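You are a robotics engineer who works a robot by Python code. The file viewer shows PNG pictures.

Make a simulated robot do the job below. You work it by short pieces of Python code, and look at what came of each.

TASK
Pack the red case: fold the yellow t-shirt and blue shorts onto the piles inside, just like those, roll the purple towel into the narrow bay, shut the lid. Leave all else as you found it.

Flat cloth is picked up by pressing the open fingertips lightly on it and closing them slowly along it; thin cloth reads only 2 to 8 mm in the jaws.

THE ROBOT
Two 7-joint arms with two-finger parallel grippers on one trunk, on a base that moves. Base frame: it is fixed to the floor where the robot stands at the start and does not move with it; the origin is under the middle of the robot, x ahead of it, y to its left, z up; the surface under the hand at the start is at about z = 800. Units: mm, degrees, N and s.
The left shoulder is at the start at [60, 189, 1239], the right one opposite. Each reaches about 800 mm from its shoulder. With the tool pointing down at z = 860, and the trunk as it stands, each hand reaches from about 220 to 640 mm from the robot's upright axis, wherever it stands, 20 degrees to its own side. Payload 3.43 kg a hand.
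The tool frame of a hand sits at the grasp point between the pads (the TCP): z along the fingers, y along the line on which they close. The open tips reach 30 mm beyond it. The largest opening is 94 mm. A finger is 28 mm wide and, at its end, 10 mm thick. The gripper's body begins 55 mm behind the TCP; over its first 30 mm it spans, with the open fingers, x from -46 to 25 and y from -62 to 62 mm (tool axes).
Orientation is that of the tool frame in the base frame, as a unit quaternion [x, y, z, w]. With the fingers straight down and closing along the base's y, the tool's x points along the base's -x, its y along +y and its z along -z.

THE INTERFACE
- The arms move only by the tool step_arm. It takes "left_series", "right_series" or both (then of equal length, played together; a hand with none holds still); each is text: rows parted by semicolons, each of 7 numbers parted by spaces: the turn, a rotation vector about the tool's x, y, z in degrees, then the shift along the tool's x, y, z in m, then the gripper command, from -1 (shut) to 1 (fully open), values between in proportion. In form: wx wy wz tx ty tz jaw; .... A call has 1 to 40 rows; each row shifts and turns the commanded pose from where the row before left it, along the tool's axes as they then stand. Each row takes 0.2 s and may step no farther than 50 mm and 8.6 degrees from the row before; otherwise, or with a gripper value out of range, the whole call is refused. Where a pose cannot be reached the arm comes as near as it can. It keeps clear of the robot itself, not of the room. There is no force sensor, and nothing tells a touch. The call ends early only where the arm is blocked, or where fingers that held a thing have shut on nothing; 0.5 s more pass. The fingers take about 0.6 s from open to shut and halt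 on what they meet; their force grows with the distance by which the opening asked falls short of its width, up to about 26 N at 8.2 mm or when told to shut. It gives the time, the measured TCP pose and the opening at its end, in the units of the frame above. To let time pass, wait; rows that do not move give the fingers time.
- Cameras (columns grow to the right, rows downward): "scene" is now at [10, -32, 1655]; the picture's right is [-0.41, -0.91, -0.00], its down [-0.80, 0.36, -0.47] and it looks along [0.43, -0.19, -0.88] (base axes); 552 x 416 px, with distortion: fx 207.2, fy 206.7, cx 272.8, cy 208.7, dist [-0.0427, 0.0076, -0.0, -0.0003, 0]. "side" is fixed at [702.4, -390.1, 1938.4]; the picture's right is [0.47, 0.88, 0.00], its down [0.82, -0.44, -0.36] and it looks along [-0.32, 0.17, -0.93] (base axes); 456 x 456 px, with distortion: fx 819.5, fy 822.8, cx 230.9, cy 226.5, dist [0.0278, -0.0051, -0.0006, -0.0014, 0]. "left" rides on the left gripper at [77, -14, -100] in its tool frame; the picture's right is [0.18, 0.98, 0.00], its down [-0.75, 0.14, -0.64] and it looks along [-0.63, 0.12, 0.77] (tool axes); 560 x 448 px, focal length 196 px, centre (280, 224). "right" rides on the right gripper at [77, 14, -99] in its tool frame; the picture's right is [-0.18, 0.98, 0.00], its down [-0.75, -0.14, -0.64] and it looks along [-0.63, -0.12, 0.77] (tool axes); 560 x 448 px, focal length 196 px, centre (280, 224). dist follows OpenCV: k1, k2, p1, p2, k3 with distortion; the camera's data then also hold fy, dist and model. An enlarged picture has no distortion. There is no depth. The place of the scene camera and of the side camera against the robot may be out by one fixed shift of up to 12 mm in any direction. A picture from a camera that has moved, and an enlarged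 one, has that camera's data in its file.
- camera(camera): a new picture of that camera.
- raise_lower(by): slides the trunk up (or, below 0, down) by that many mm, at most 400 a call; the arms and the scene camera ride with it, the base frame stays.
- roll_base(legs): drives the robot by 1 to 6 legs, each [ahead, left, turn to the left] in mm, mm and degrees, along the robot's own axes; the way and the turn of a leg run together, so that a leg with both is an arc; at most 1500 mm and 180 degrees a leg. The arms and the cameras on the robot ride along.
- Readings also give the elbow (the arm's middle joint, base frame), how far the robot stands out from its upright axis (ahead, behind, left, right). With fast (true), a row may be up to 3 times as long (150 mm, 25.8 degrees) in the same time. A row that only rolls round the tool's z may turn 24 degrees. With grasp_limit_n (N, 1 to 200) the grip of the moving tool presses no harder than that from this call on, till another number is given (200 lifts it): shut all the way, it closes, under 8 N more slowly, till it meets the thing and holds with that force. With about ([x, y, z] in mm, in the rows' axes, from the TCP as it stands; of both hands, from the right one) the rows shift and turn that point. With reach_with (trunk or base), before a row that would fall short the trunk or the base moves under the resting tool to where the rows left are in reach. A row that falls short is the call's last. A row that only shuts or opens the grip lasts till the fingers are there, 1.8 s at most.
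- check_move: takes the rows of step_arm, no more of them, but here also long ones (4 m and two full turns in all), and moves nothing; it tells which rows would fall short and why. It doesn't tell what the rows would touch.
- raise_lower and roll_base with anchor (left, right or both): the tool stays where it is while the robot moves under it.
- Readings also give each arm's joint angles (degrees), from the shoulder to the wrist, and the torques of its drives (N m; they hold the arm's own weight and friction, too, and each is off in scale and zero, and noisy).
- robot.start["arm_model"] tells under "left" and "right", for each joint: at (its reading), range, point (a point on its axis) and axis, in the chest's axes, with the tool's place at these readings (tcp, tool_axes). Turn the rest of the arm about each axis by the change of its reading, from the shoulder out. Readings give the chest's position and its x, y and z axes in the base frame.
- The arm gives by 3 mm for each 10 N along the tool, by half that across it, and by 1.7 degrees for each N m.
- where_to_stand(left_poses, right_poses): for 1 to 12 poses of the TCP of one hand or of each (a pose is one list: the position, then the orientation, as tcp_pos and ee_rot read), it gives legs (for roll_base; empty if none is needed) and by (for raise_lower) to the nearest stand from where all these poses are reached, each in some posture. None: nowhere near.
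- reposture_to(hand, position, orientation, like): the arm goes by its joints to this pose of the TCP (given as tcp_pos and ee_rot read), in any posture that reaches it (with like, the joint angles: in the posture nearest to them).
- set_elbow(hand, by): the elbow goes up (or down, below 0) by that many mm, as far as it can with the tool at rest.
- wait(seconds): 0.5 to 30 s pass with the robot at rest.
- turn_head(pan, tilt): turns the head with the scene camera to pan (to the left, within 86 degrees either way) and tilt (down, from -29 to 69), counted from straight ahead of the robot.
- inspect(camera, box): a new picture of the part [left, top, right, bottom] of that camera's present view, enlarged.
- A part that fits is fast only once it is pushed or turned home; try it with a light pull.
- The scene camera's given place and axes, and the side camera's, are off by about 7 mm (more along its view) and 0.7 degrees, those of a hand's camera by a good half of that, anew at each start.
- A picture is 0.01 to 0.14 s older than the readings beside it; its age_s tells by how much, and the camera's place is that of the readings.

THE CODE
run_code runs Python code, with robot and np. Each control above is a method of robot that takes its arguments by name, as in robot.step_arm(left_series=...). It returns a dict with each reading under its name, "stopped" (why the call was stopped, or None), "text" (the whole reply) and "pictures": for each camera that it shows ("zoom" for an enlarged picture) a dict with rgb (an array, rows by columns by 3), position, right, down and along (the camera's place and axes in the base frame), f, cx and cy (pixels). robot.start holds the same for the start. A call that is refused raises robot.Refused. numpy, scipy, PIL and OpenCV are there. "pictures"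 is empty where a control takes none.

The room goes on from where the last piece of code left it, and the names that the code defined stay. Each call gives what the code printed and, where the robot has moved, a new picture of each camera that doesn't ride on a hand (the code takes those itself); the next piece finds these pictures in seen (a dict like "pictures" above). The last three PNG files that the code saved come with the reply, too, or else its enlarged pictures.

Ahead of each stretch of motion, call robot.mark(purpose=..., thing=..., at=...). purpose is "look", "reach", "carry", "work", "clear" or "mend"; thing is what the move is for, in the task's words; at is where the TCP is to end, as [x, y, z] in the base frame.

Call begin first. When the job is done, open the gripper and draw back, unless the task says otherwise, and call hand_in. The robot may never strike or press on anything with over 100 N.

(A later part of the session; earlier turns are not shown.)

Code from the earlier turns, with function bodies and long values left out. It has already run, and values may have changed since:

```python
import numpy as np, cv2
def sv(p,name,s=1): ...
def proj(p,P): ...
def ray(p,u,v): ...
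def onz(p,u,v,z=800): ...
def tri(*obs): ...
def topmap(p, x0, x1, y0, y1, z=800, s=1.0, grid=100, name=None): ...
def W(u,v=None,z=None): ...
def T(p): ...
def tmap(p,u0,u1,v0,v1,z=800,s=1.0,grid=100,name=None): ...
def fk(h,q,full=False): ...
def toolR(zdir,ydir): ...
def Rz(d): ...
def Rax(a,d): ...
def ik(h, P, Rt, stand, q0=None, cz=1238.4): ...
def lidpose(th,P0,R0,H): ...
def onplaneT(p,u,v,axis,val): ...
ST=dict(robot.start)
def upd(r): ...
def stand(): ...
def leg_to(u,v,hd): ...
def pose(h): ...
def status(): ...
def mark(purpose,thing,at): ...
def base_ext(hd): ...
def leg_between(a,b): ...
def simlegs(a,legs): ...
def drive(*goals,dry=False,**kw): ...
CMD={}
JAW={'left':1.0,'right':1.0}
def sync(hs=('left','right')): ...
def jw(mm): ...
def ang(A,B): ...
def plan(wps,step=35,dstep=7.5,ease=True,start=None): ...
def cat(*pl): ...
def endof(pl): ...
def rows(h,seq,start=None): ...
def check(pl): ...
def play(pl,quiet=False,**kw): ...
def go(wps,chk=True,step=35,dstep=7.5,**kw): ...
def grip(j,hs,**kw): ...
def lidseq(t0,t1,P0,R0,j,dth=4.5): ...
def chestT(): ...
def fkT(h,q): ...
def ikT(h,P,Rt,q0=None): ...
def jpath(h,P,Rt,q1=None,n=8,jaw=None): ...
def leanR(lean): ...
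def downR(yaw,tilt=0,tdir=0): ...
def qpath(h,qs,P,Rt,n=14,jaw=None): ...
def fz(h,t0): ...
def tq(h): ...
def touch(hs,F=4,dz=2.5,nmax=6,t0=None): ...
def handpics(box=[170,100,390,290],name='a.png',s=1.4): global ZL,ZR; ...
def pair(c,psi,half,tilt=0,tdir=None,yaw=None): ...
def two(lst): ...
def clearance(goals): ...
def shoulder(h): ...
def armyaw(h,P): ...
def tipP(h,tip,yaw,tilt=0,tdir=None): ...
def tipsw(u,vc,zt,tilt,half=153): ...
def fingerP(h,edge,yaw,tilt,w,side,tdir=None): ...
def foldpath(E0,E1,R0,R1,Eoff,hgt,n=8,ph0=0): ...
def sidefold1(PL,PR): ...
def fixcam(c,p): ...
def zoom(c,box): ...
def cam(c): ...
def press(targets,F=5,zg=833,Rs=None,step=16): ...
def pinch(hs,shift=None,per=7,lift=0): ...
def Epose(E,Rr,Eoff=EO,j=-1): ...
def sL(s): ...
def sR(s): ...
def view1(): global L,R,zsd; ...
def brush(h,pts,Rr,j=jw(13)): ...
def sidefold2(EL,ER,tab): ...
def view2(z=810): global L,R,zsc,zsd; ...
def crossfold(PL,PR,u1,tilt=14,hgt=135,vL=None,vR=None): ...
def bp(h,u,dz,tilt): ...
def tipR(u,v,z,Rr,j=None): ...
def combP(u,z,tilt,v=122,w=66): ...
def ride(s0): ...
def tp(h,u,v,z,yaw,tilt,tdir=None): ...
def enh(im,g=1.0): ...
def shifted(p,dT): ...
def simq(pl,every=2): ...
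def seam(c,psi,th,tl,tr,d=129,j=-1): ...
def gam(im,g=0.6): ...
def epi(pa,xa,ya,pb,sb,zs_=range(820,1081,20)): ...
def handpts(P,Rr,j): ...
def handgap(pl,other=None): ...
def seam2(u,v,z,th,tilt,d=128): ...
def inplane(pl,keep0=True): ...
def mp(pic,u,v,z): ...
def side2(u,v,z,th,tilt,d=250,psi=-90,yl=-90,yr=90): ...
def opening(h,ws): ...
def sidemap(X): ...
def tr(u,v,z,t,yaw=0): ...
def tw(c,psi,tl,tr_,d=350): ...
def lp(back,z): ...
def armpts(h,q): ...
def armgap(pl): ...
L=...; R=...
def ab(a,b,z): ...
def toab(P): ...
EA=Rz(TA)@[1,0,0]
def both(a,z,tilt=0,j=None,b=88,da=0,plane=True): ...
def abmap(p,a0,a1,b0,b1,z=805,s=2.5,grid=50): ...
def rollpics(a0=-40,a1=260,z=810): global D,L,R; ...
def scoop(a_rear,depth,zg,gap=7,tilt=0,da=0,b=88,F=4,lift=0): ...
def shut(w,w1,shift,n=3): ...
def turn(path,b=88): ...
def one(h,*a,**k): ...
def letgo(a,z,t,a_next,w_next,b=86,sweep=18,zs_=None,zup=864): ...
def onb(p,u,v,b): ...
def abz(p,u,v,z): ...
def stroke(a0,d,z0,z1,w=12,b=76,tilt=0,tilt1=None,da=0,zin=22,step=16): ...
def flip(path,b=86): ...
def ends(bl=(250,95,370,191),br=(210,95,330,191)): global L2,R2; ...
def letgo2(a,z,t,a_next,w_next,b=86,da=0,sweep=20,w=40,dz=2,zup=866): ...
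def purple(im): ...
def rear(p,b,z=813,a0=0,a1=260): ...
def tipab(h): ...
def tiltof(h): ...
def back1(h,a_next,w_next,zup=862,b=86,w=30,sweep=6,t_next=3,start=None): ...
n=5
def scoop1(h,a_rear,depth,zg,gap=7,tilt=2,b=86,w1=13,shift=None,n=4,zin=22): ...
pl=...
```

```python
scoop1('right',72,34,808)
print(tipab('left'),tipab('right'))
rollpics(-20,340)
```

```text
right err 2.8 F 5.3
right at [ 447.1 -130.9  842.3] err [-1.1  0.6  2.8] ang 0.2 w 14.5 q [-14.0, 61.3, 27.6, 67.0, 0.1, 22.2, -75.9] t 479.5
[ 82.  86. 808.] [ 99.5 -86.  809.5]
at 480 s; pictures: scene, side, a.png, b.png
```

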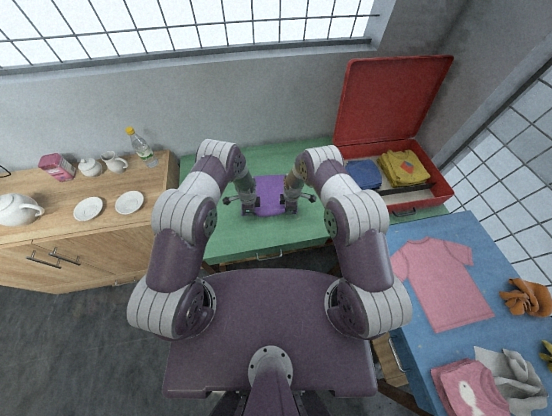

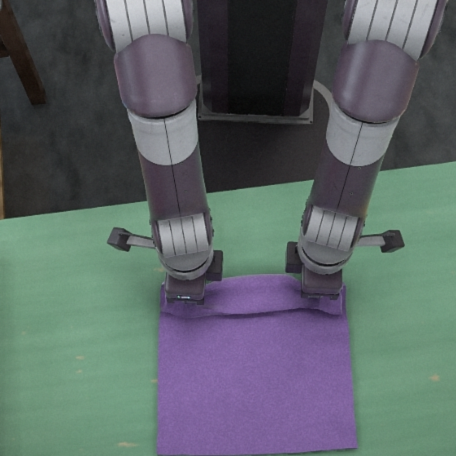

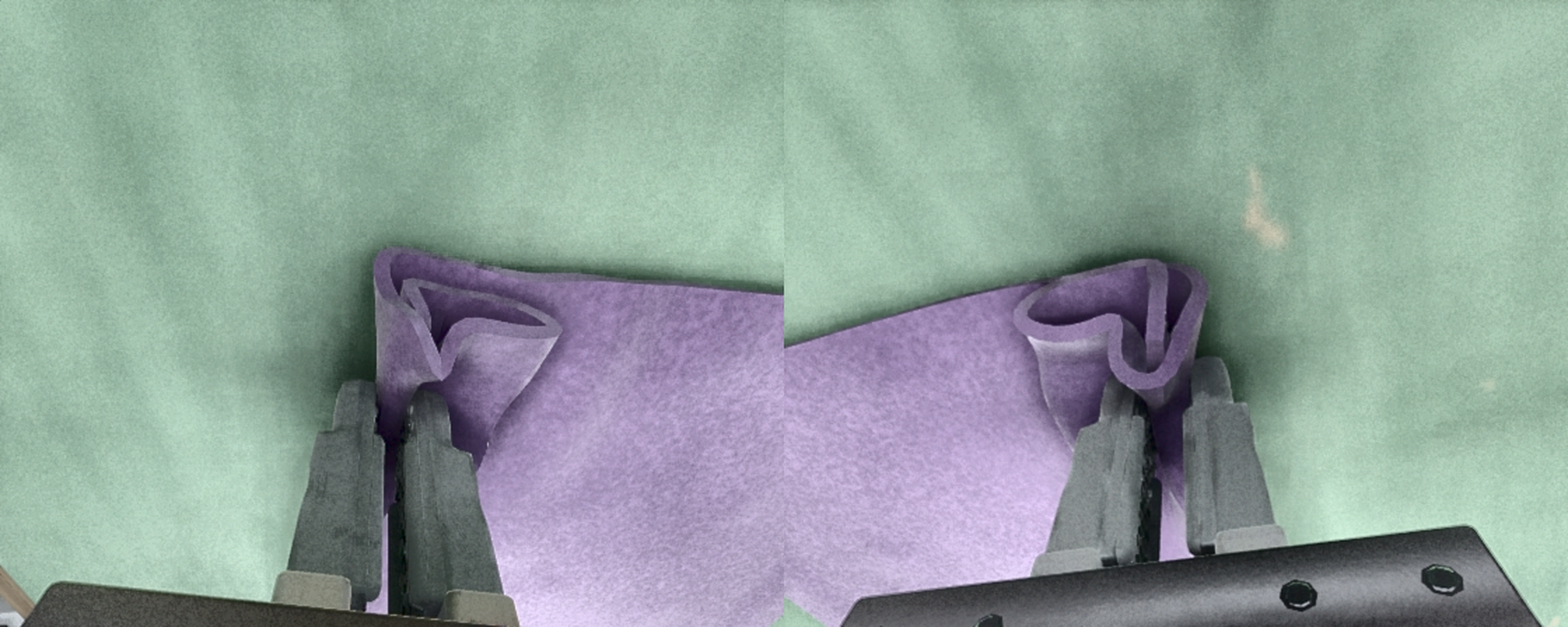

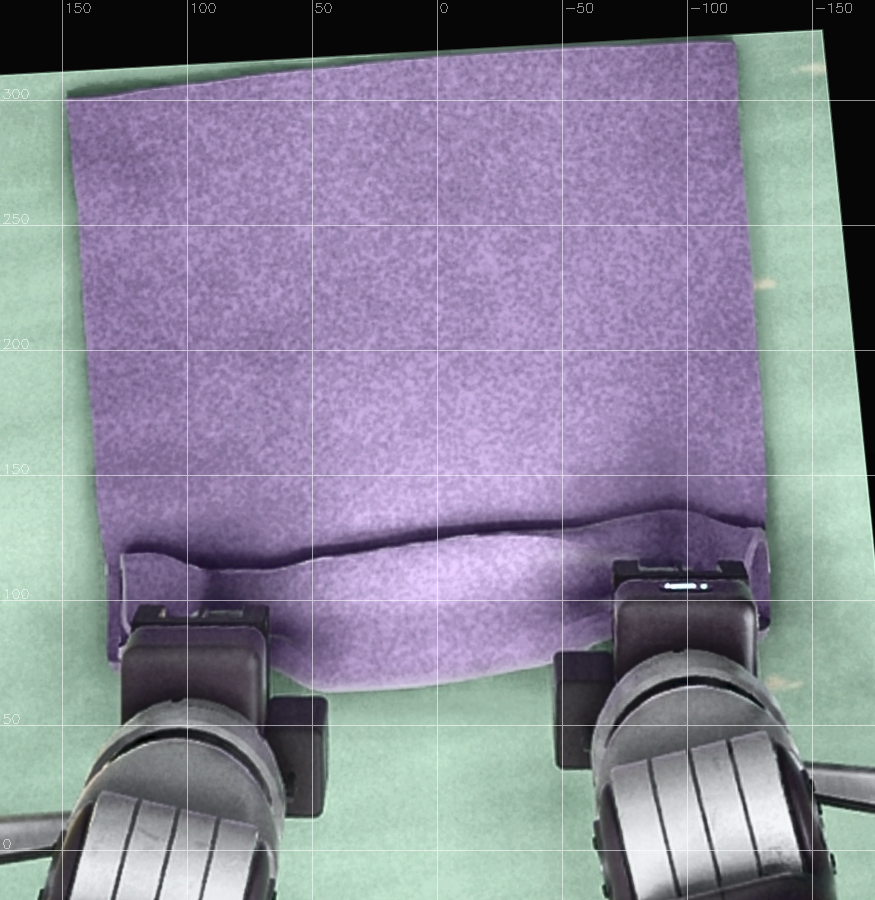

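```python
def dragflip(drag,path,b=86):
    p0=flip(drag,b)
    p1=inplane(plan(two([both(a,z,t,-1,b,da) for a,z,t,da in path]),step=16,start=endof(p0)))
    return cat(p0,p1)
pl=dragflip([(86,815,2,-7),(62,816,4,-1.5)],[(68,833,2,-1.5),(86,844,-3,-1.5),(104,841,-7,-1.5),(117,828,-9,-1.5)])
print(check(pl),handgap(pl))
mark('work','purple towel',ab(121,86,858))
play(pl)
rollpics(-20,340)
ends((220,100,340,196),(225,100,345,196))
print('L',[rear(L,b) for b in(125,110,95,86,75,60)]);print('R',[rear(R,-b) for b in(120,110,95,86,75,60)])
```

```text
11 rows: every row is in reach
True [58, 59, 60, 60, 59, 57, 54, 51, 48, 47, 46]
left at [501.3  33.4 858. ] err [-0.8  0.8  0.4] ang 0.4 w 8.9 q [-12.3, 72.7, 11.8, 60.6, -0.4, 43.5, -77.6] t 482.2
right at [ 472.5 -134.2  859.8] err [-0.1  0.6  0.7] ang 0.1 w 13.9 q [-13.4, 71.5, 16.8, 54.1, 0.1, 46.7, -76.3] t 482.2
L [np.float64(79.5), np.float64(80.5), np.float64(80.5), np.float64(80.5), np.float64(79.5), np.float64(78.5)]
R [np.float64(86.0), np.float64(85.0), np.float64(85.5), np.float64(86.5), np.float64(86.0), np.float64(117.0)]
at 482 s; pictures: scene, side, a.png, b.png, c.png
```

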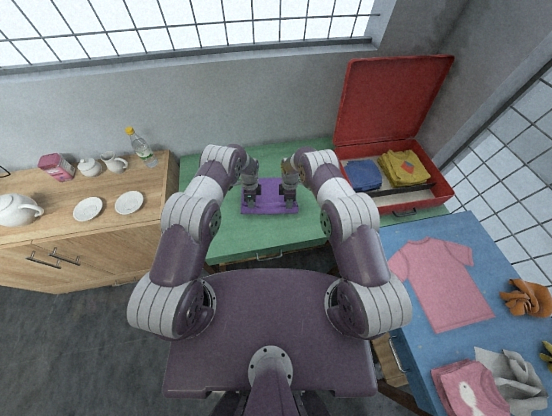

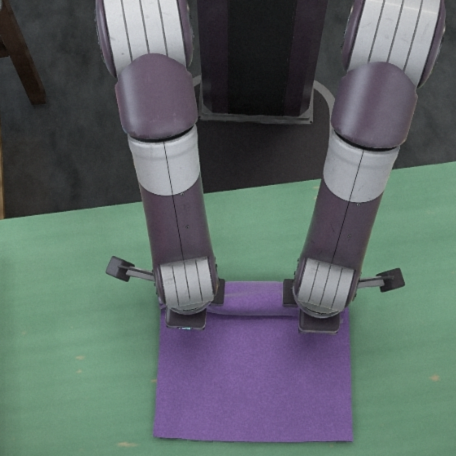

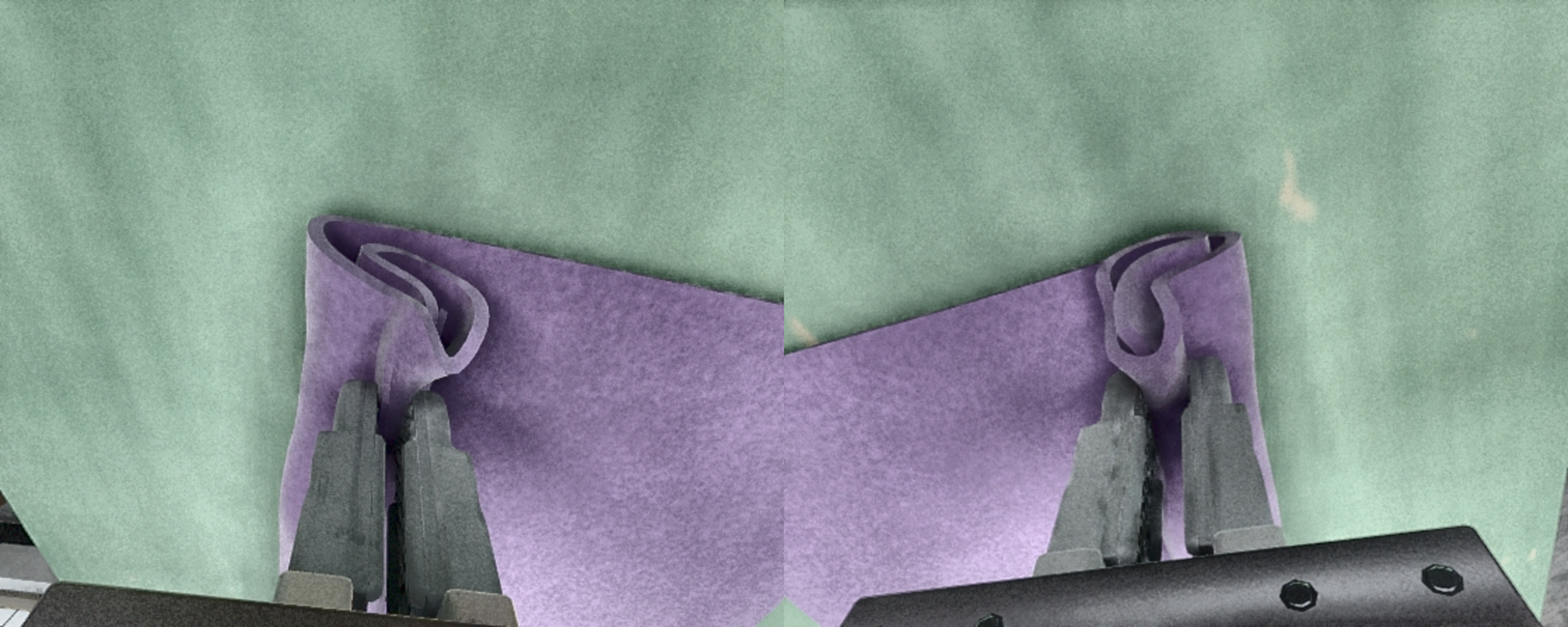

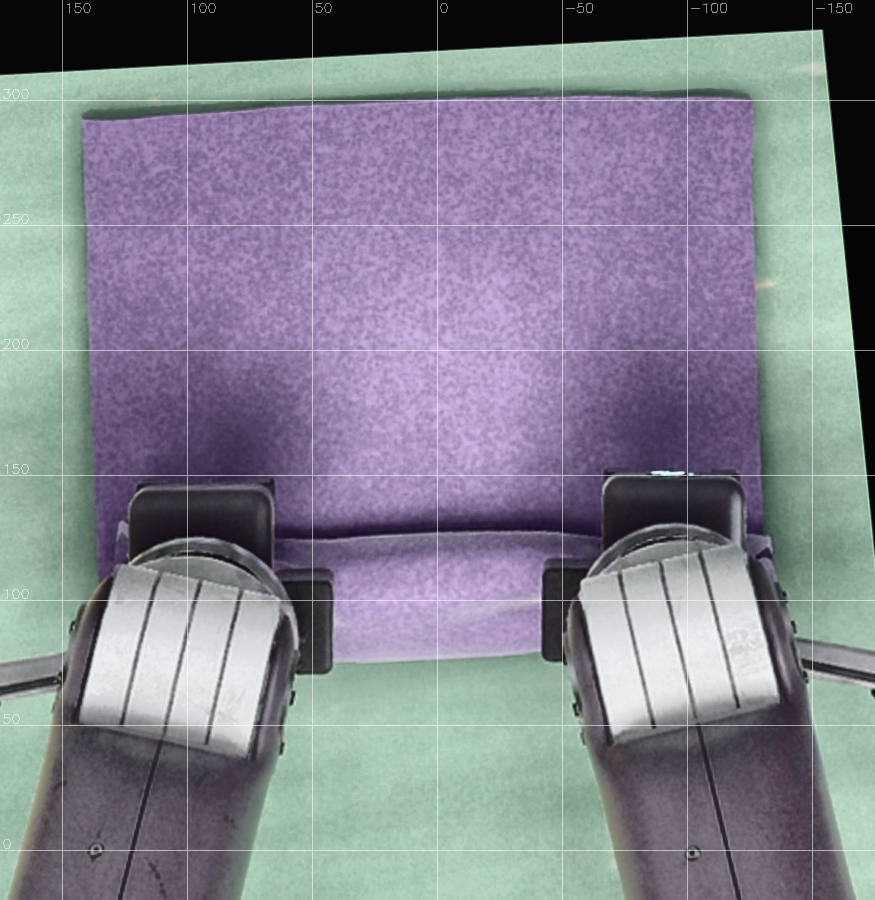

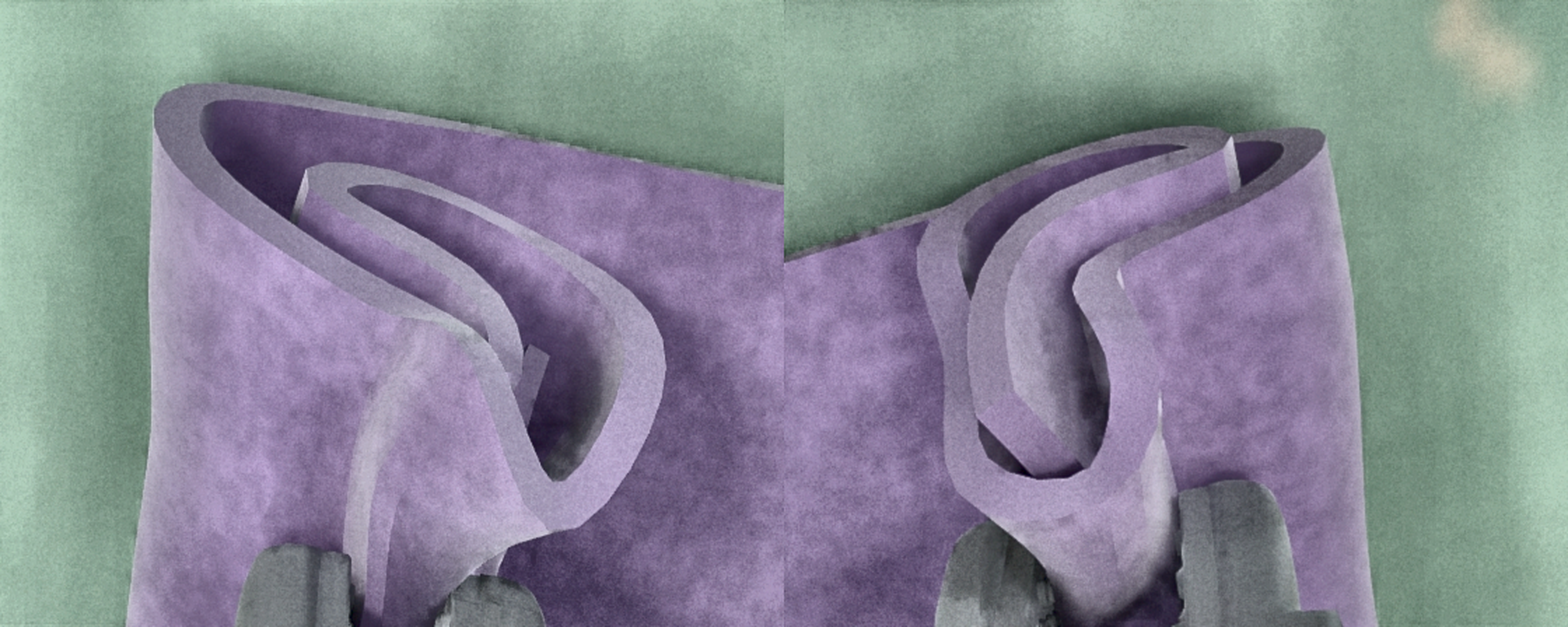

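```python
def layover(sweep=24,w=44,z1=825,b=86):
    tl,tr=tipab('left'),tipab('right');a=(tl[0]+tr[0])/2;da=(tl[0]-tr[0])/2;z=tl[2];t=tiltof('left')
    w0=(ST['left_gripper_width']+ST['right_gripper_width'])/2;nf=a-w0/2
    p0=two([both(nf+2+12,z,t,jw(24),b,da)])
    p1=inplane(plan(two([both(nf+6+w/2,z+1,t,jw(w),b,da),both(nf+sweep+w/2,z1,t*0.7,jw(w),b,da)]),step=12,start=endof(p0)))
    return cat(p0,p1)
pl=layover()
print(check(pl),handgap(pl))
mark('work','purple towel',ab(160,86,855))
play(pl)
rollpics(-20,340)
ends((190,100,310,196),(255,100,375,196))
print('L',[rear(L,b) for b in(125,110,95,86,75,60)]);print('R',[rear(R,-b) for b in(120,110,95,86,75,60)])
```

```text
5 rows: every row is in reach
True [46, 46, 47, 49, 50]
left at [540.   25.6 855.2] err [-0.4  0.2  0.4] ang 0.3 w 44.2 q [-11.4, 80.6, 6.6, 49.8, -0.3, 49.2, -78.5] t 483.7
right at [ 510.9 -142.3  857. ] err [0.1 0.3 0.7] ang 0.2 w 44.2 q [-12.4, 79.7, 10.9, 44.1, -0.2, 51.7, -77.1] t 483.7
L [np.float64(84.5), np.float64(85.0), np.float64(86.0), np.float64(85.5), np.float64(86.0), np.float64(86.0)]
R [np.float64(92.0), np.float64(92.0), np.float64(92.5), np.float64(93.0), np.float64(93.5), np.float64(93.0)]
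at 484 s; pictures: scene, side, a.png, b.png, c.png
```

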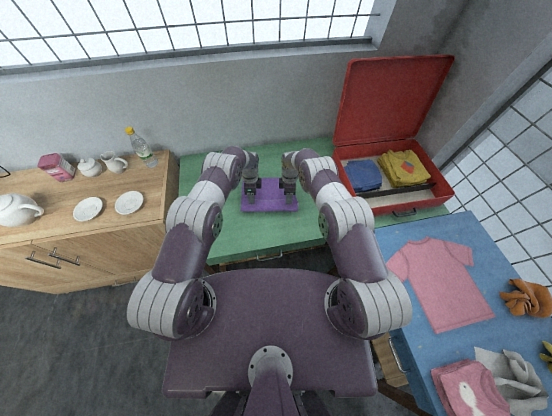

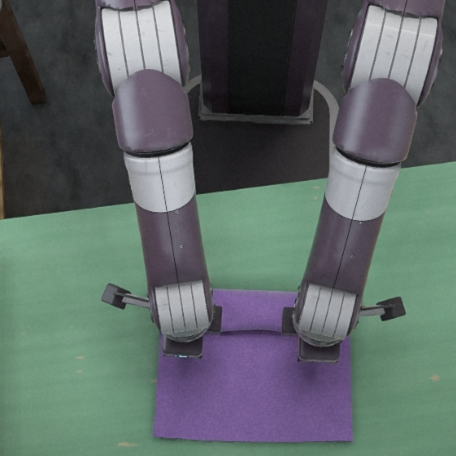

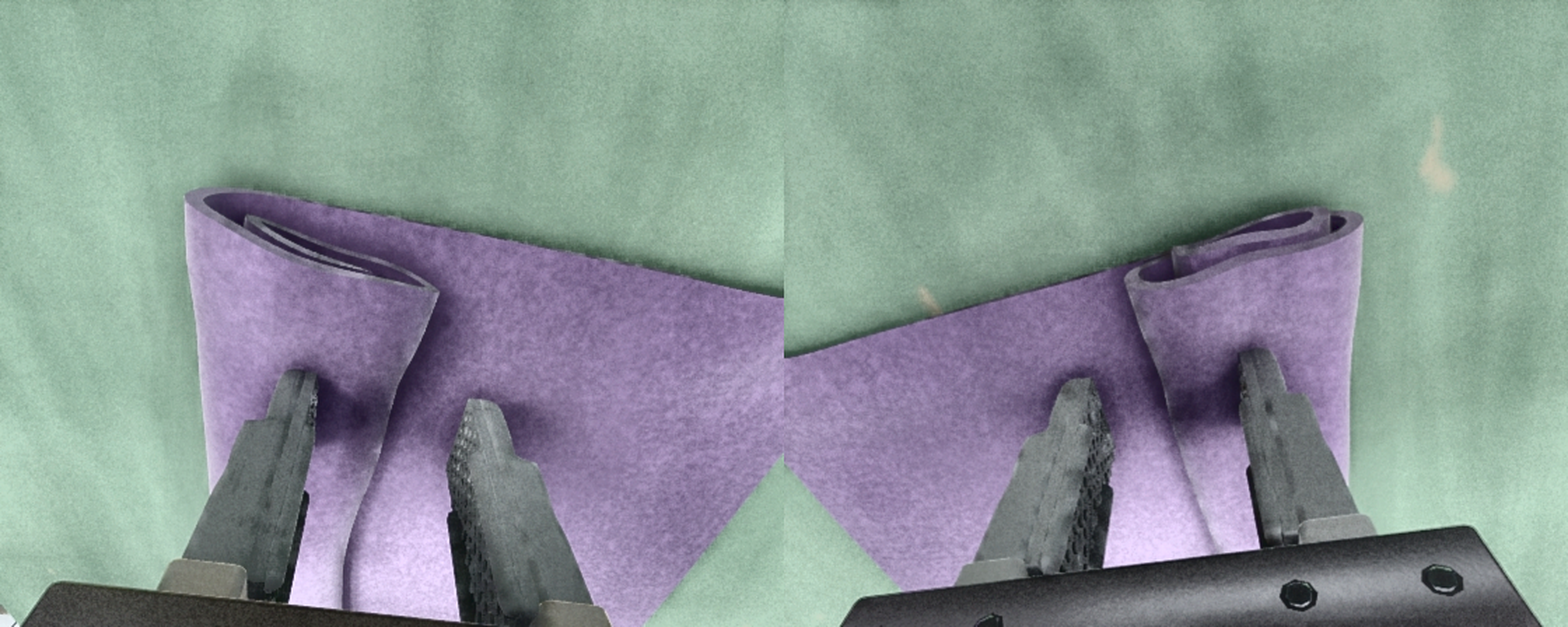

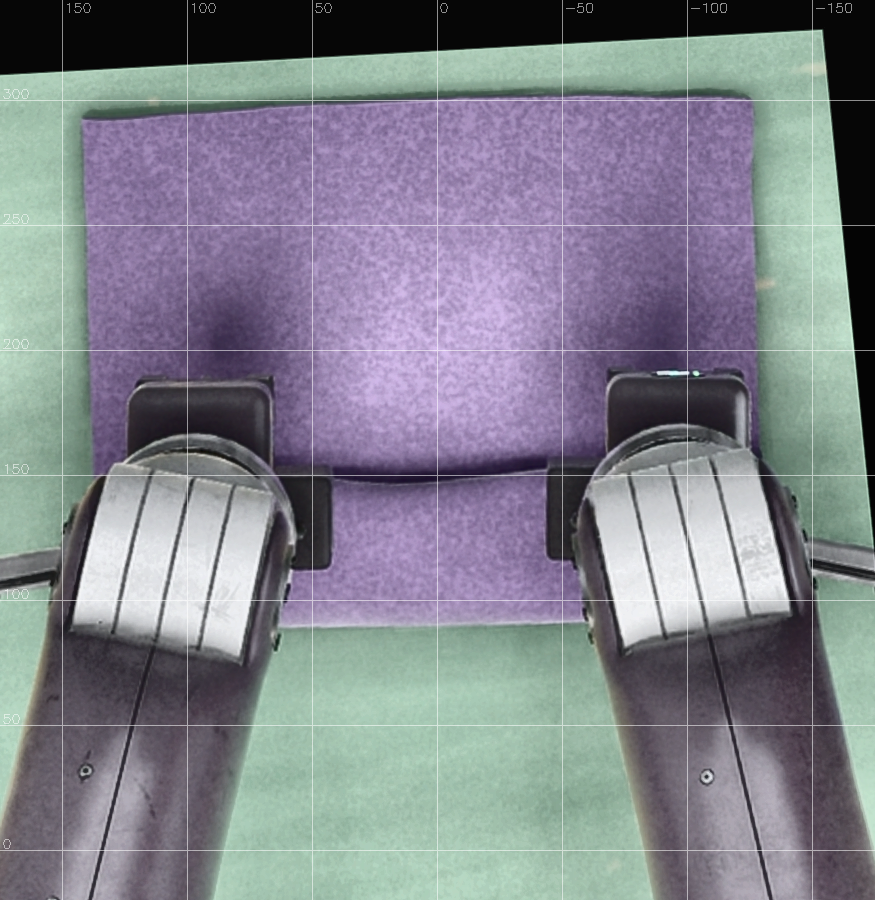

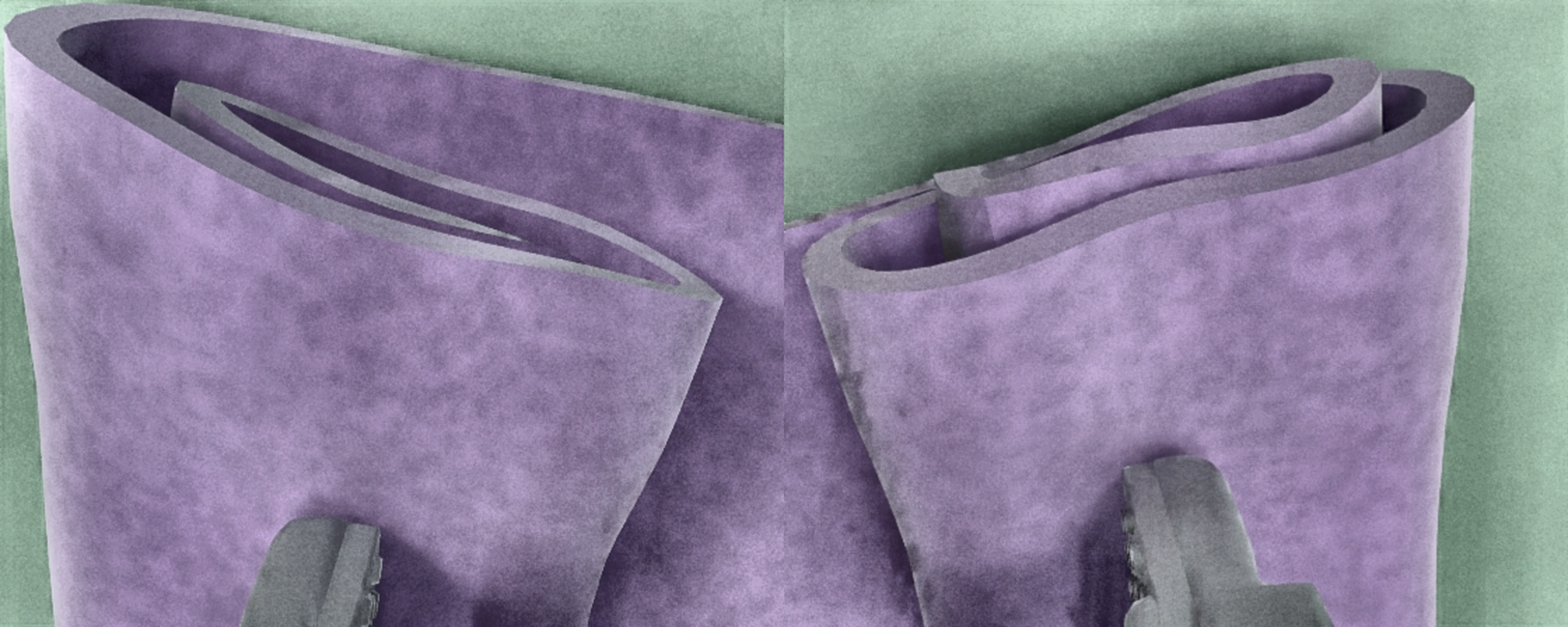

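```python
def lift1(h,a_next,w_next,zup=862,b=86,t_next=3,zend=None):
    a,_,z=tipab(h);z-=0 if h=='left' else 1.5;t=tiltof(h)
    return inplane(plan({h:[one(h,a-1,z+22,t*0.7,JAW[h],b),one(h,(a+a_next)/2,zup,1,jw(w_next),b),one(h,a_next,zup-6 if zend is None else zend,t_next,jw(w_next),b)]},step=22))
pl=lift1('left',102,45)
print(check(pl))
mark('reach','purple towel',ab(102,86,886))
play(pl)
rollpics(-20,340)
print('L',[rear(L,b) for b in(125,110,95,86,75,60)]);print('R',[rear(R,-b) for b in(120,110,95,86,75,60)])
```

```text
6 rows: every row is in reach
True
left at [482.4  37.8 885.5] err [-0.7  0.2 -0.5] ang 0.2 w 44.2 q [-12.8, 55.9, 21.8, 78.5, -0.7, 20.6, -76.8] t 485.3
L [np.float64(91.0), np.float64(91.5), np.float64(92.0), np.float64(92.5), np.float64(92.5), np.float64(92.5)]
R [np.float64(92.0), np.float64(92.5), np.float64(93.0), np.float64(93.5), np.float64(94.0), np.float64(93.0)]
at 485 s; pictures: scene, side, a.png, b.png
```

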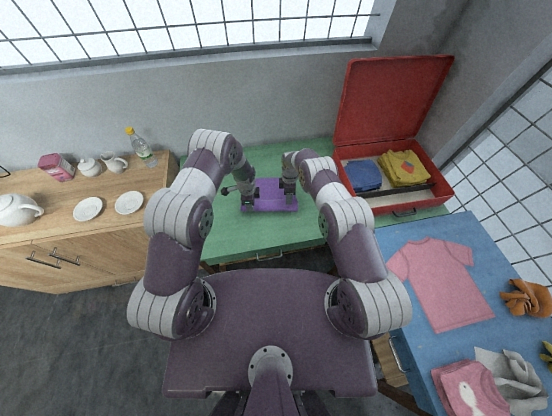

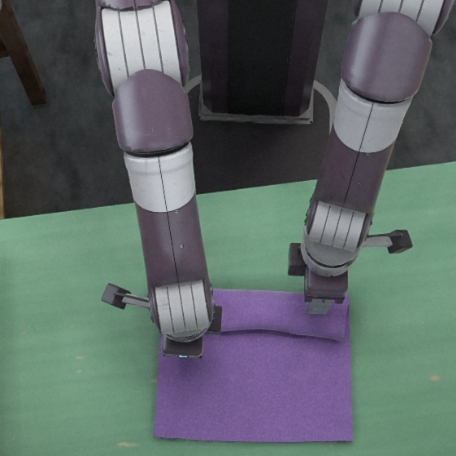

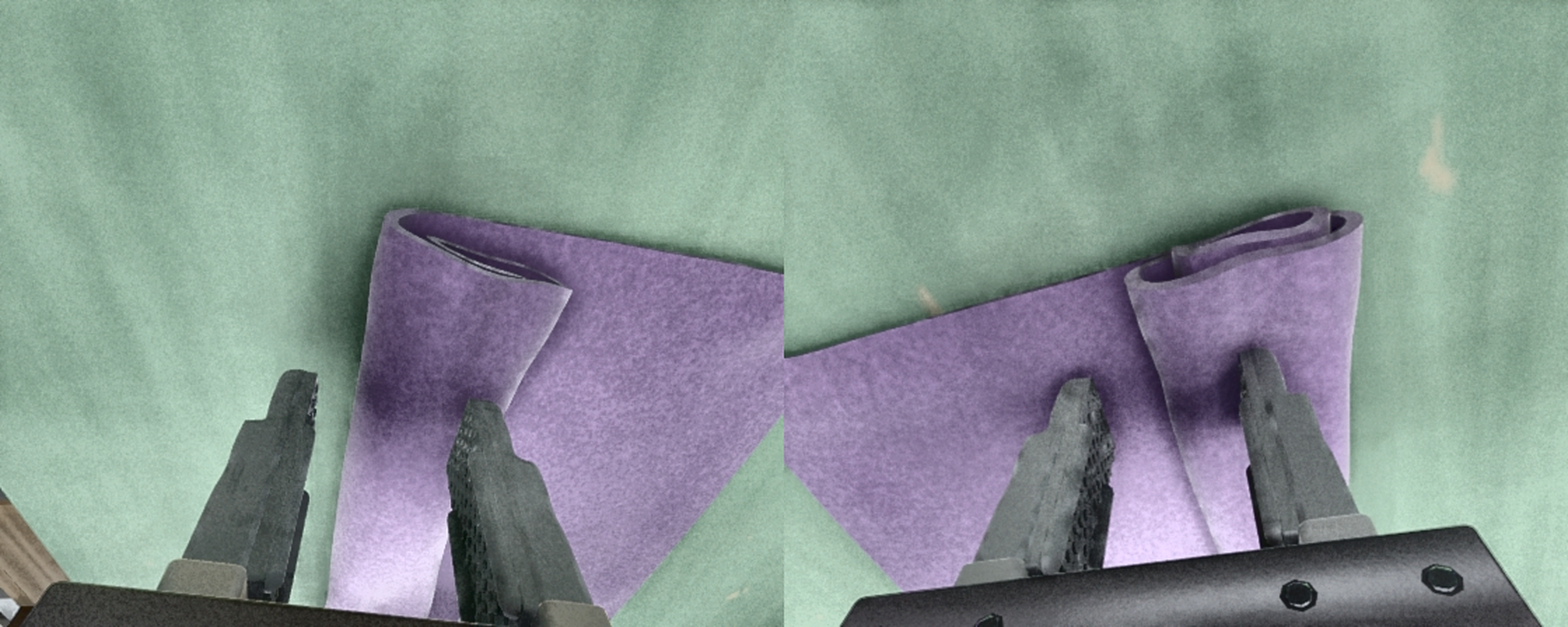

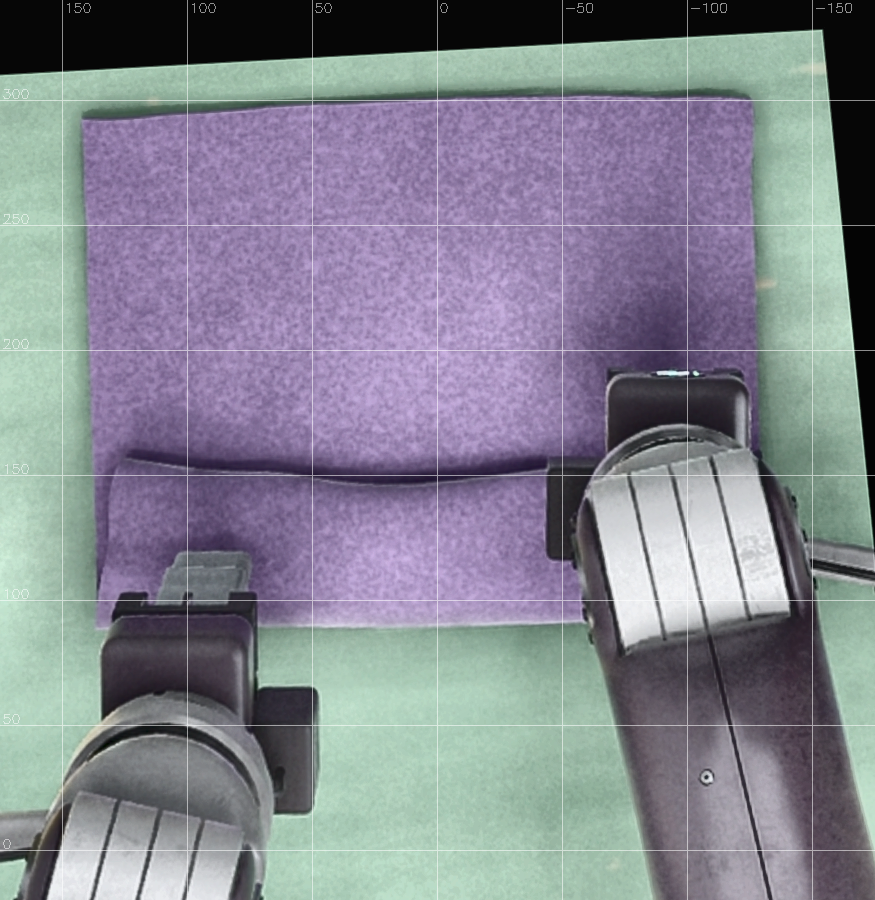

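```python
scoop1('left',91,34,809,tilt=6,w1=15)
pl=lift1('right',106,41,t_next=5)
print(check(pl))
mark('reach','purple towel',ab(106,-86,886))
play(pl)
rollpics(-20,340)
print('R',[rear(R,-b) for b in(120,110,95,86,75,60)])
```

```text
left err 2.7 F 6.4
left at [496.5  35.6 842.3] err [-0.4  0.3  3.5] ang 0.4 w 8.2 q [-12.2, 63.7, 21.9, 72.0, -0.2, 15.9, -78.0] t 487.7
6 rows: every row is in reach
True
right at [ 452.6 -132.5  887.7] err [-0.4  0.3  0.3] ang 0.3 w 41.2 q [-13.9, 52.1, 29.5, 73.1, -0.7, 20.4, -75.0] t 489.4
R [np.float64(92.5), np.float64(93.0), np.float64(94.0), np.float64(94.5), np.float64(95.0), np.float64(95.0)]
at 489 s; pictures: scene, side, a.png, b.png
```

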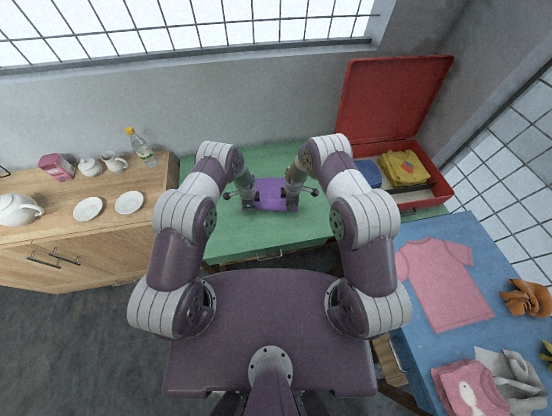

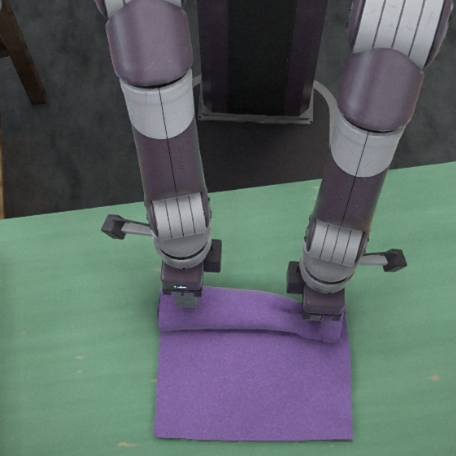

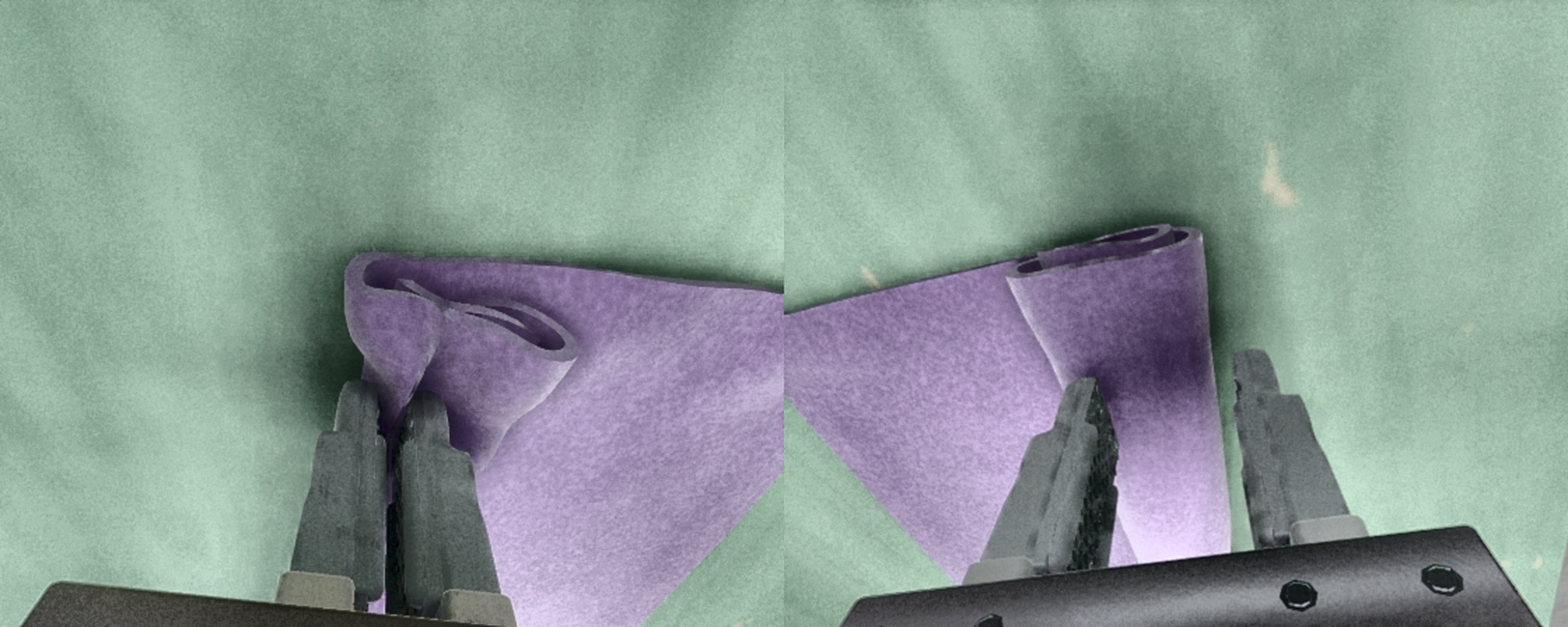

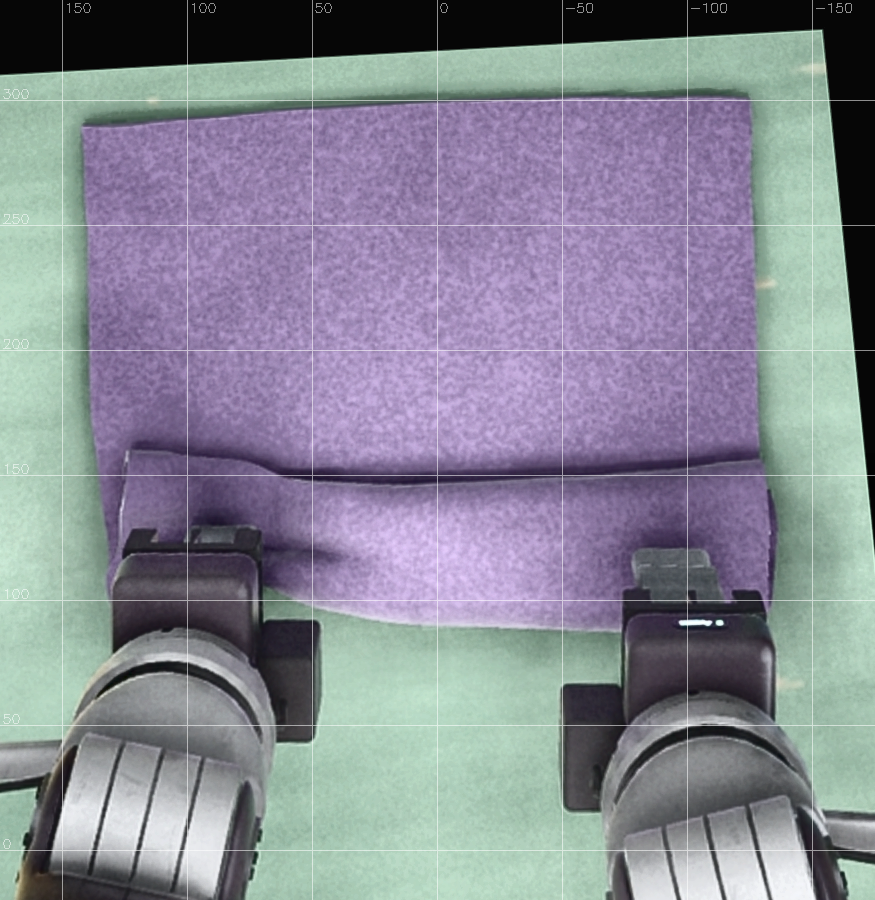

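```python
scoop1('right',92,34,809,tilt=6,w1=15)
print(tipab('left'),tipab('right'))
rollpics(-20,340)
```

```text
right err 3.0 F 6.8
right at [ 465.  -134.6  846.1] err [0.2 0.6 5.8] ang 0.4 w 9.2 q [-13.3, 60.8, 28.3, 66.0, 0.6, 18.5, -76.8] t 491.8
[117.5  86.  809. ] [118.5 -86.  810.5]
at 492 s; pictures: scene, side, a.png, b.png
```

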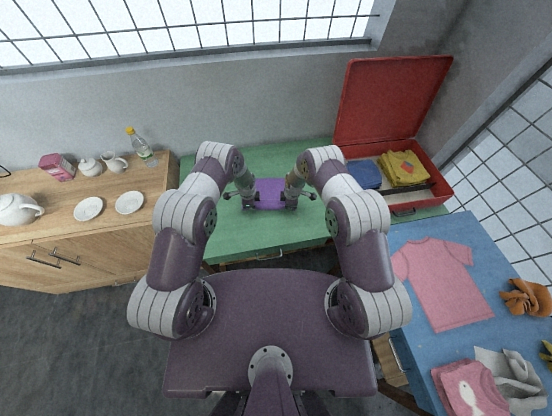

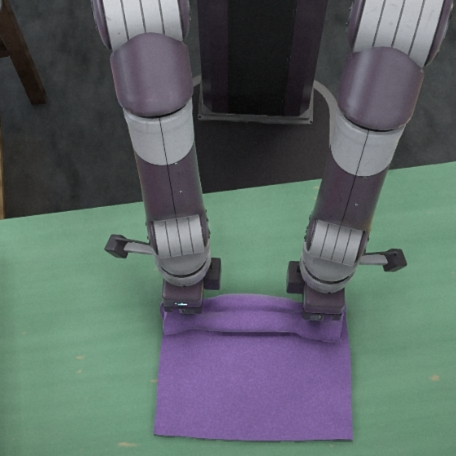

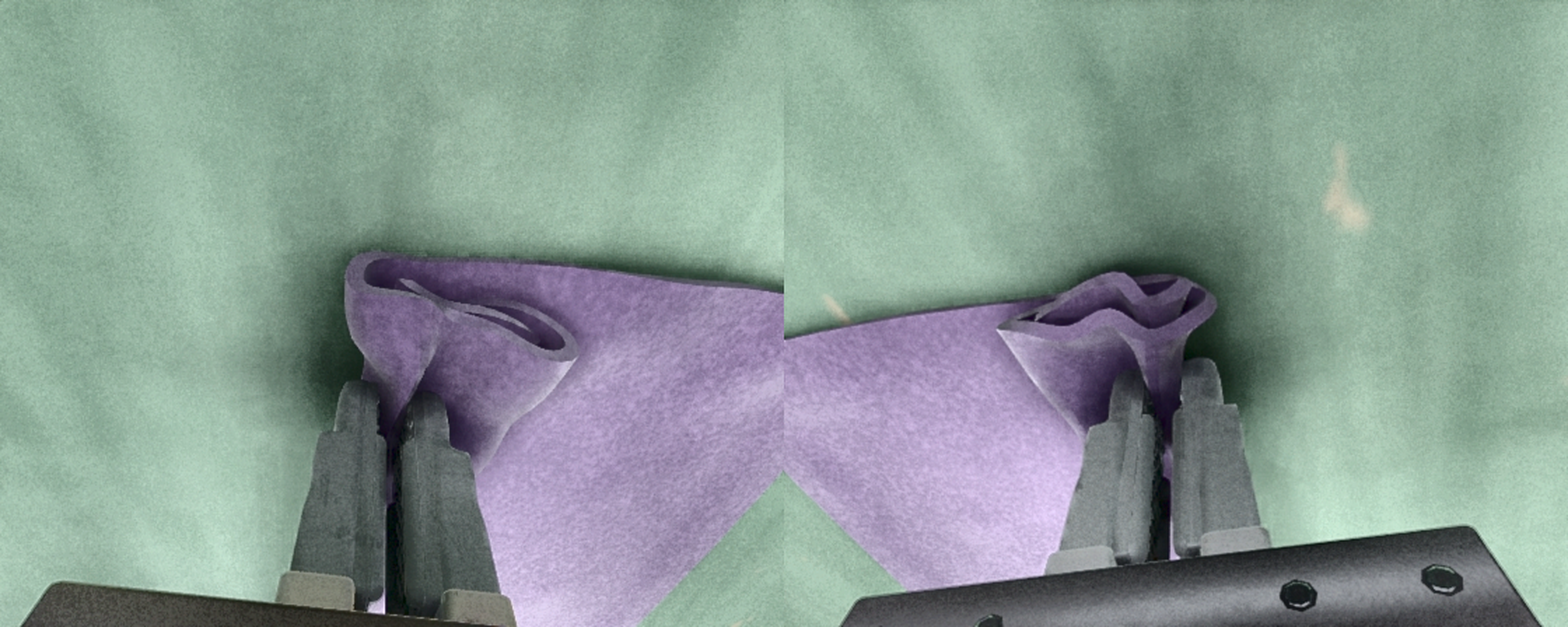

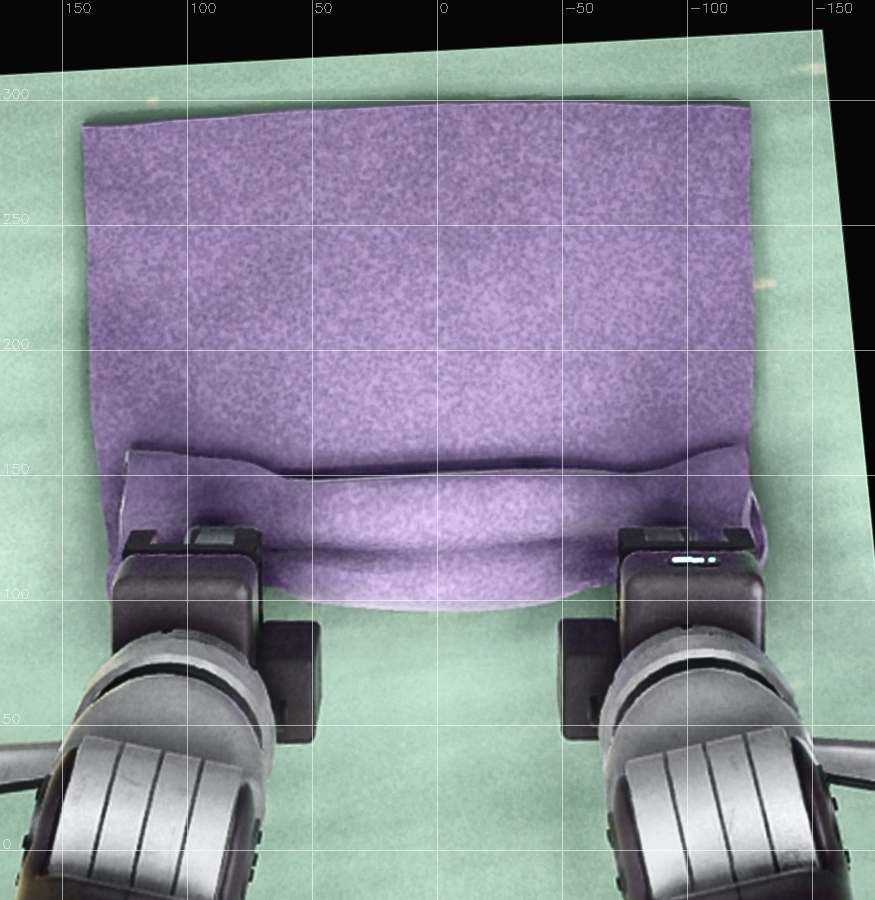

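```python
pl=dragflip([(112,816,6,-0.5),(66,817,5,-1)],[(71,830,2,-1),(89,839,-3,-1),(106,837,-7,-1),(118,830,-9,-1)])
print(check(pl),handgap(pl))
mark('work','purple towel',ab(122,86,860))
play(pl)
rollpics(-20,340)
ends((220,100,340,196),(225,100,345,196))
print('L',[rear(L,b) for b in(125,110,95,86,75,60)]);print('R',[rear(R,-b) for b in(120,110,95,86,75,60)])
```

```text
11 rows: every row is in reach
True [62, 62, 61, 61, 61, 60, 56, 52, 49, 47, 46]
left at [503.6  32.5 860.3] err [-0.   0.2  0.7] ang 0.1 w 7.6 q [-12.2, 72.9, 12.0, 59.1, -0.1, 44.9, -78.2] t 494.7
right at [ 472.1 -134.6  862.1] err [-1.   0.4  1. ] ang 0.3 w 8.6 q [-13.2, 70.6, 17.5, 54.4, 0.4, 46.3, -76.5] t 494.7
L [np.float64(78.0), np.float64(80.0), np.float64(86.0), np.float64(86.5), np.float64(85.0), np.float64(83.5)]
R [np.float64(86.5), np.float64(87.0), np.float64(90.0), np.float64(91.5), np.float64(91.5), np.float64(89.0)]
at 495 s; pictures: scene, side, a.png, b.png, c.png
```

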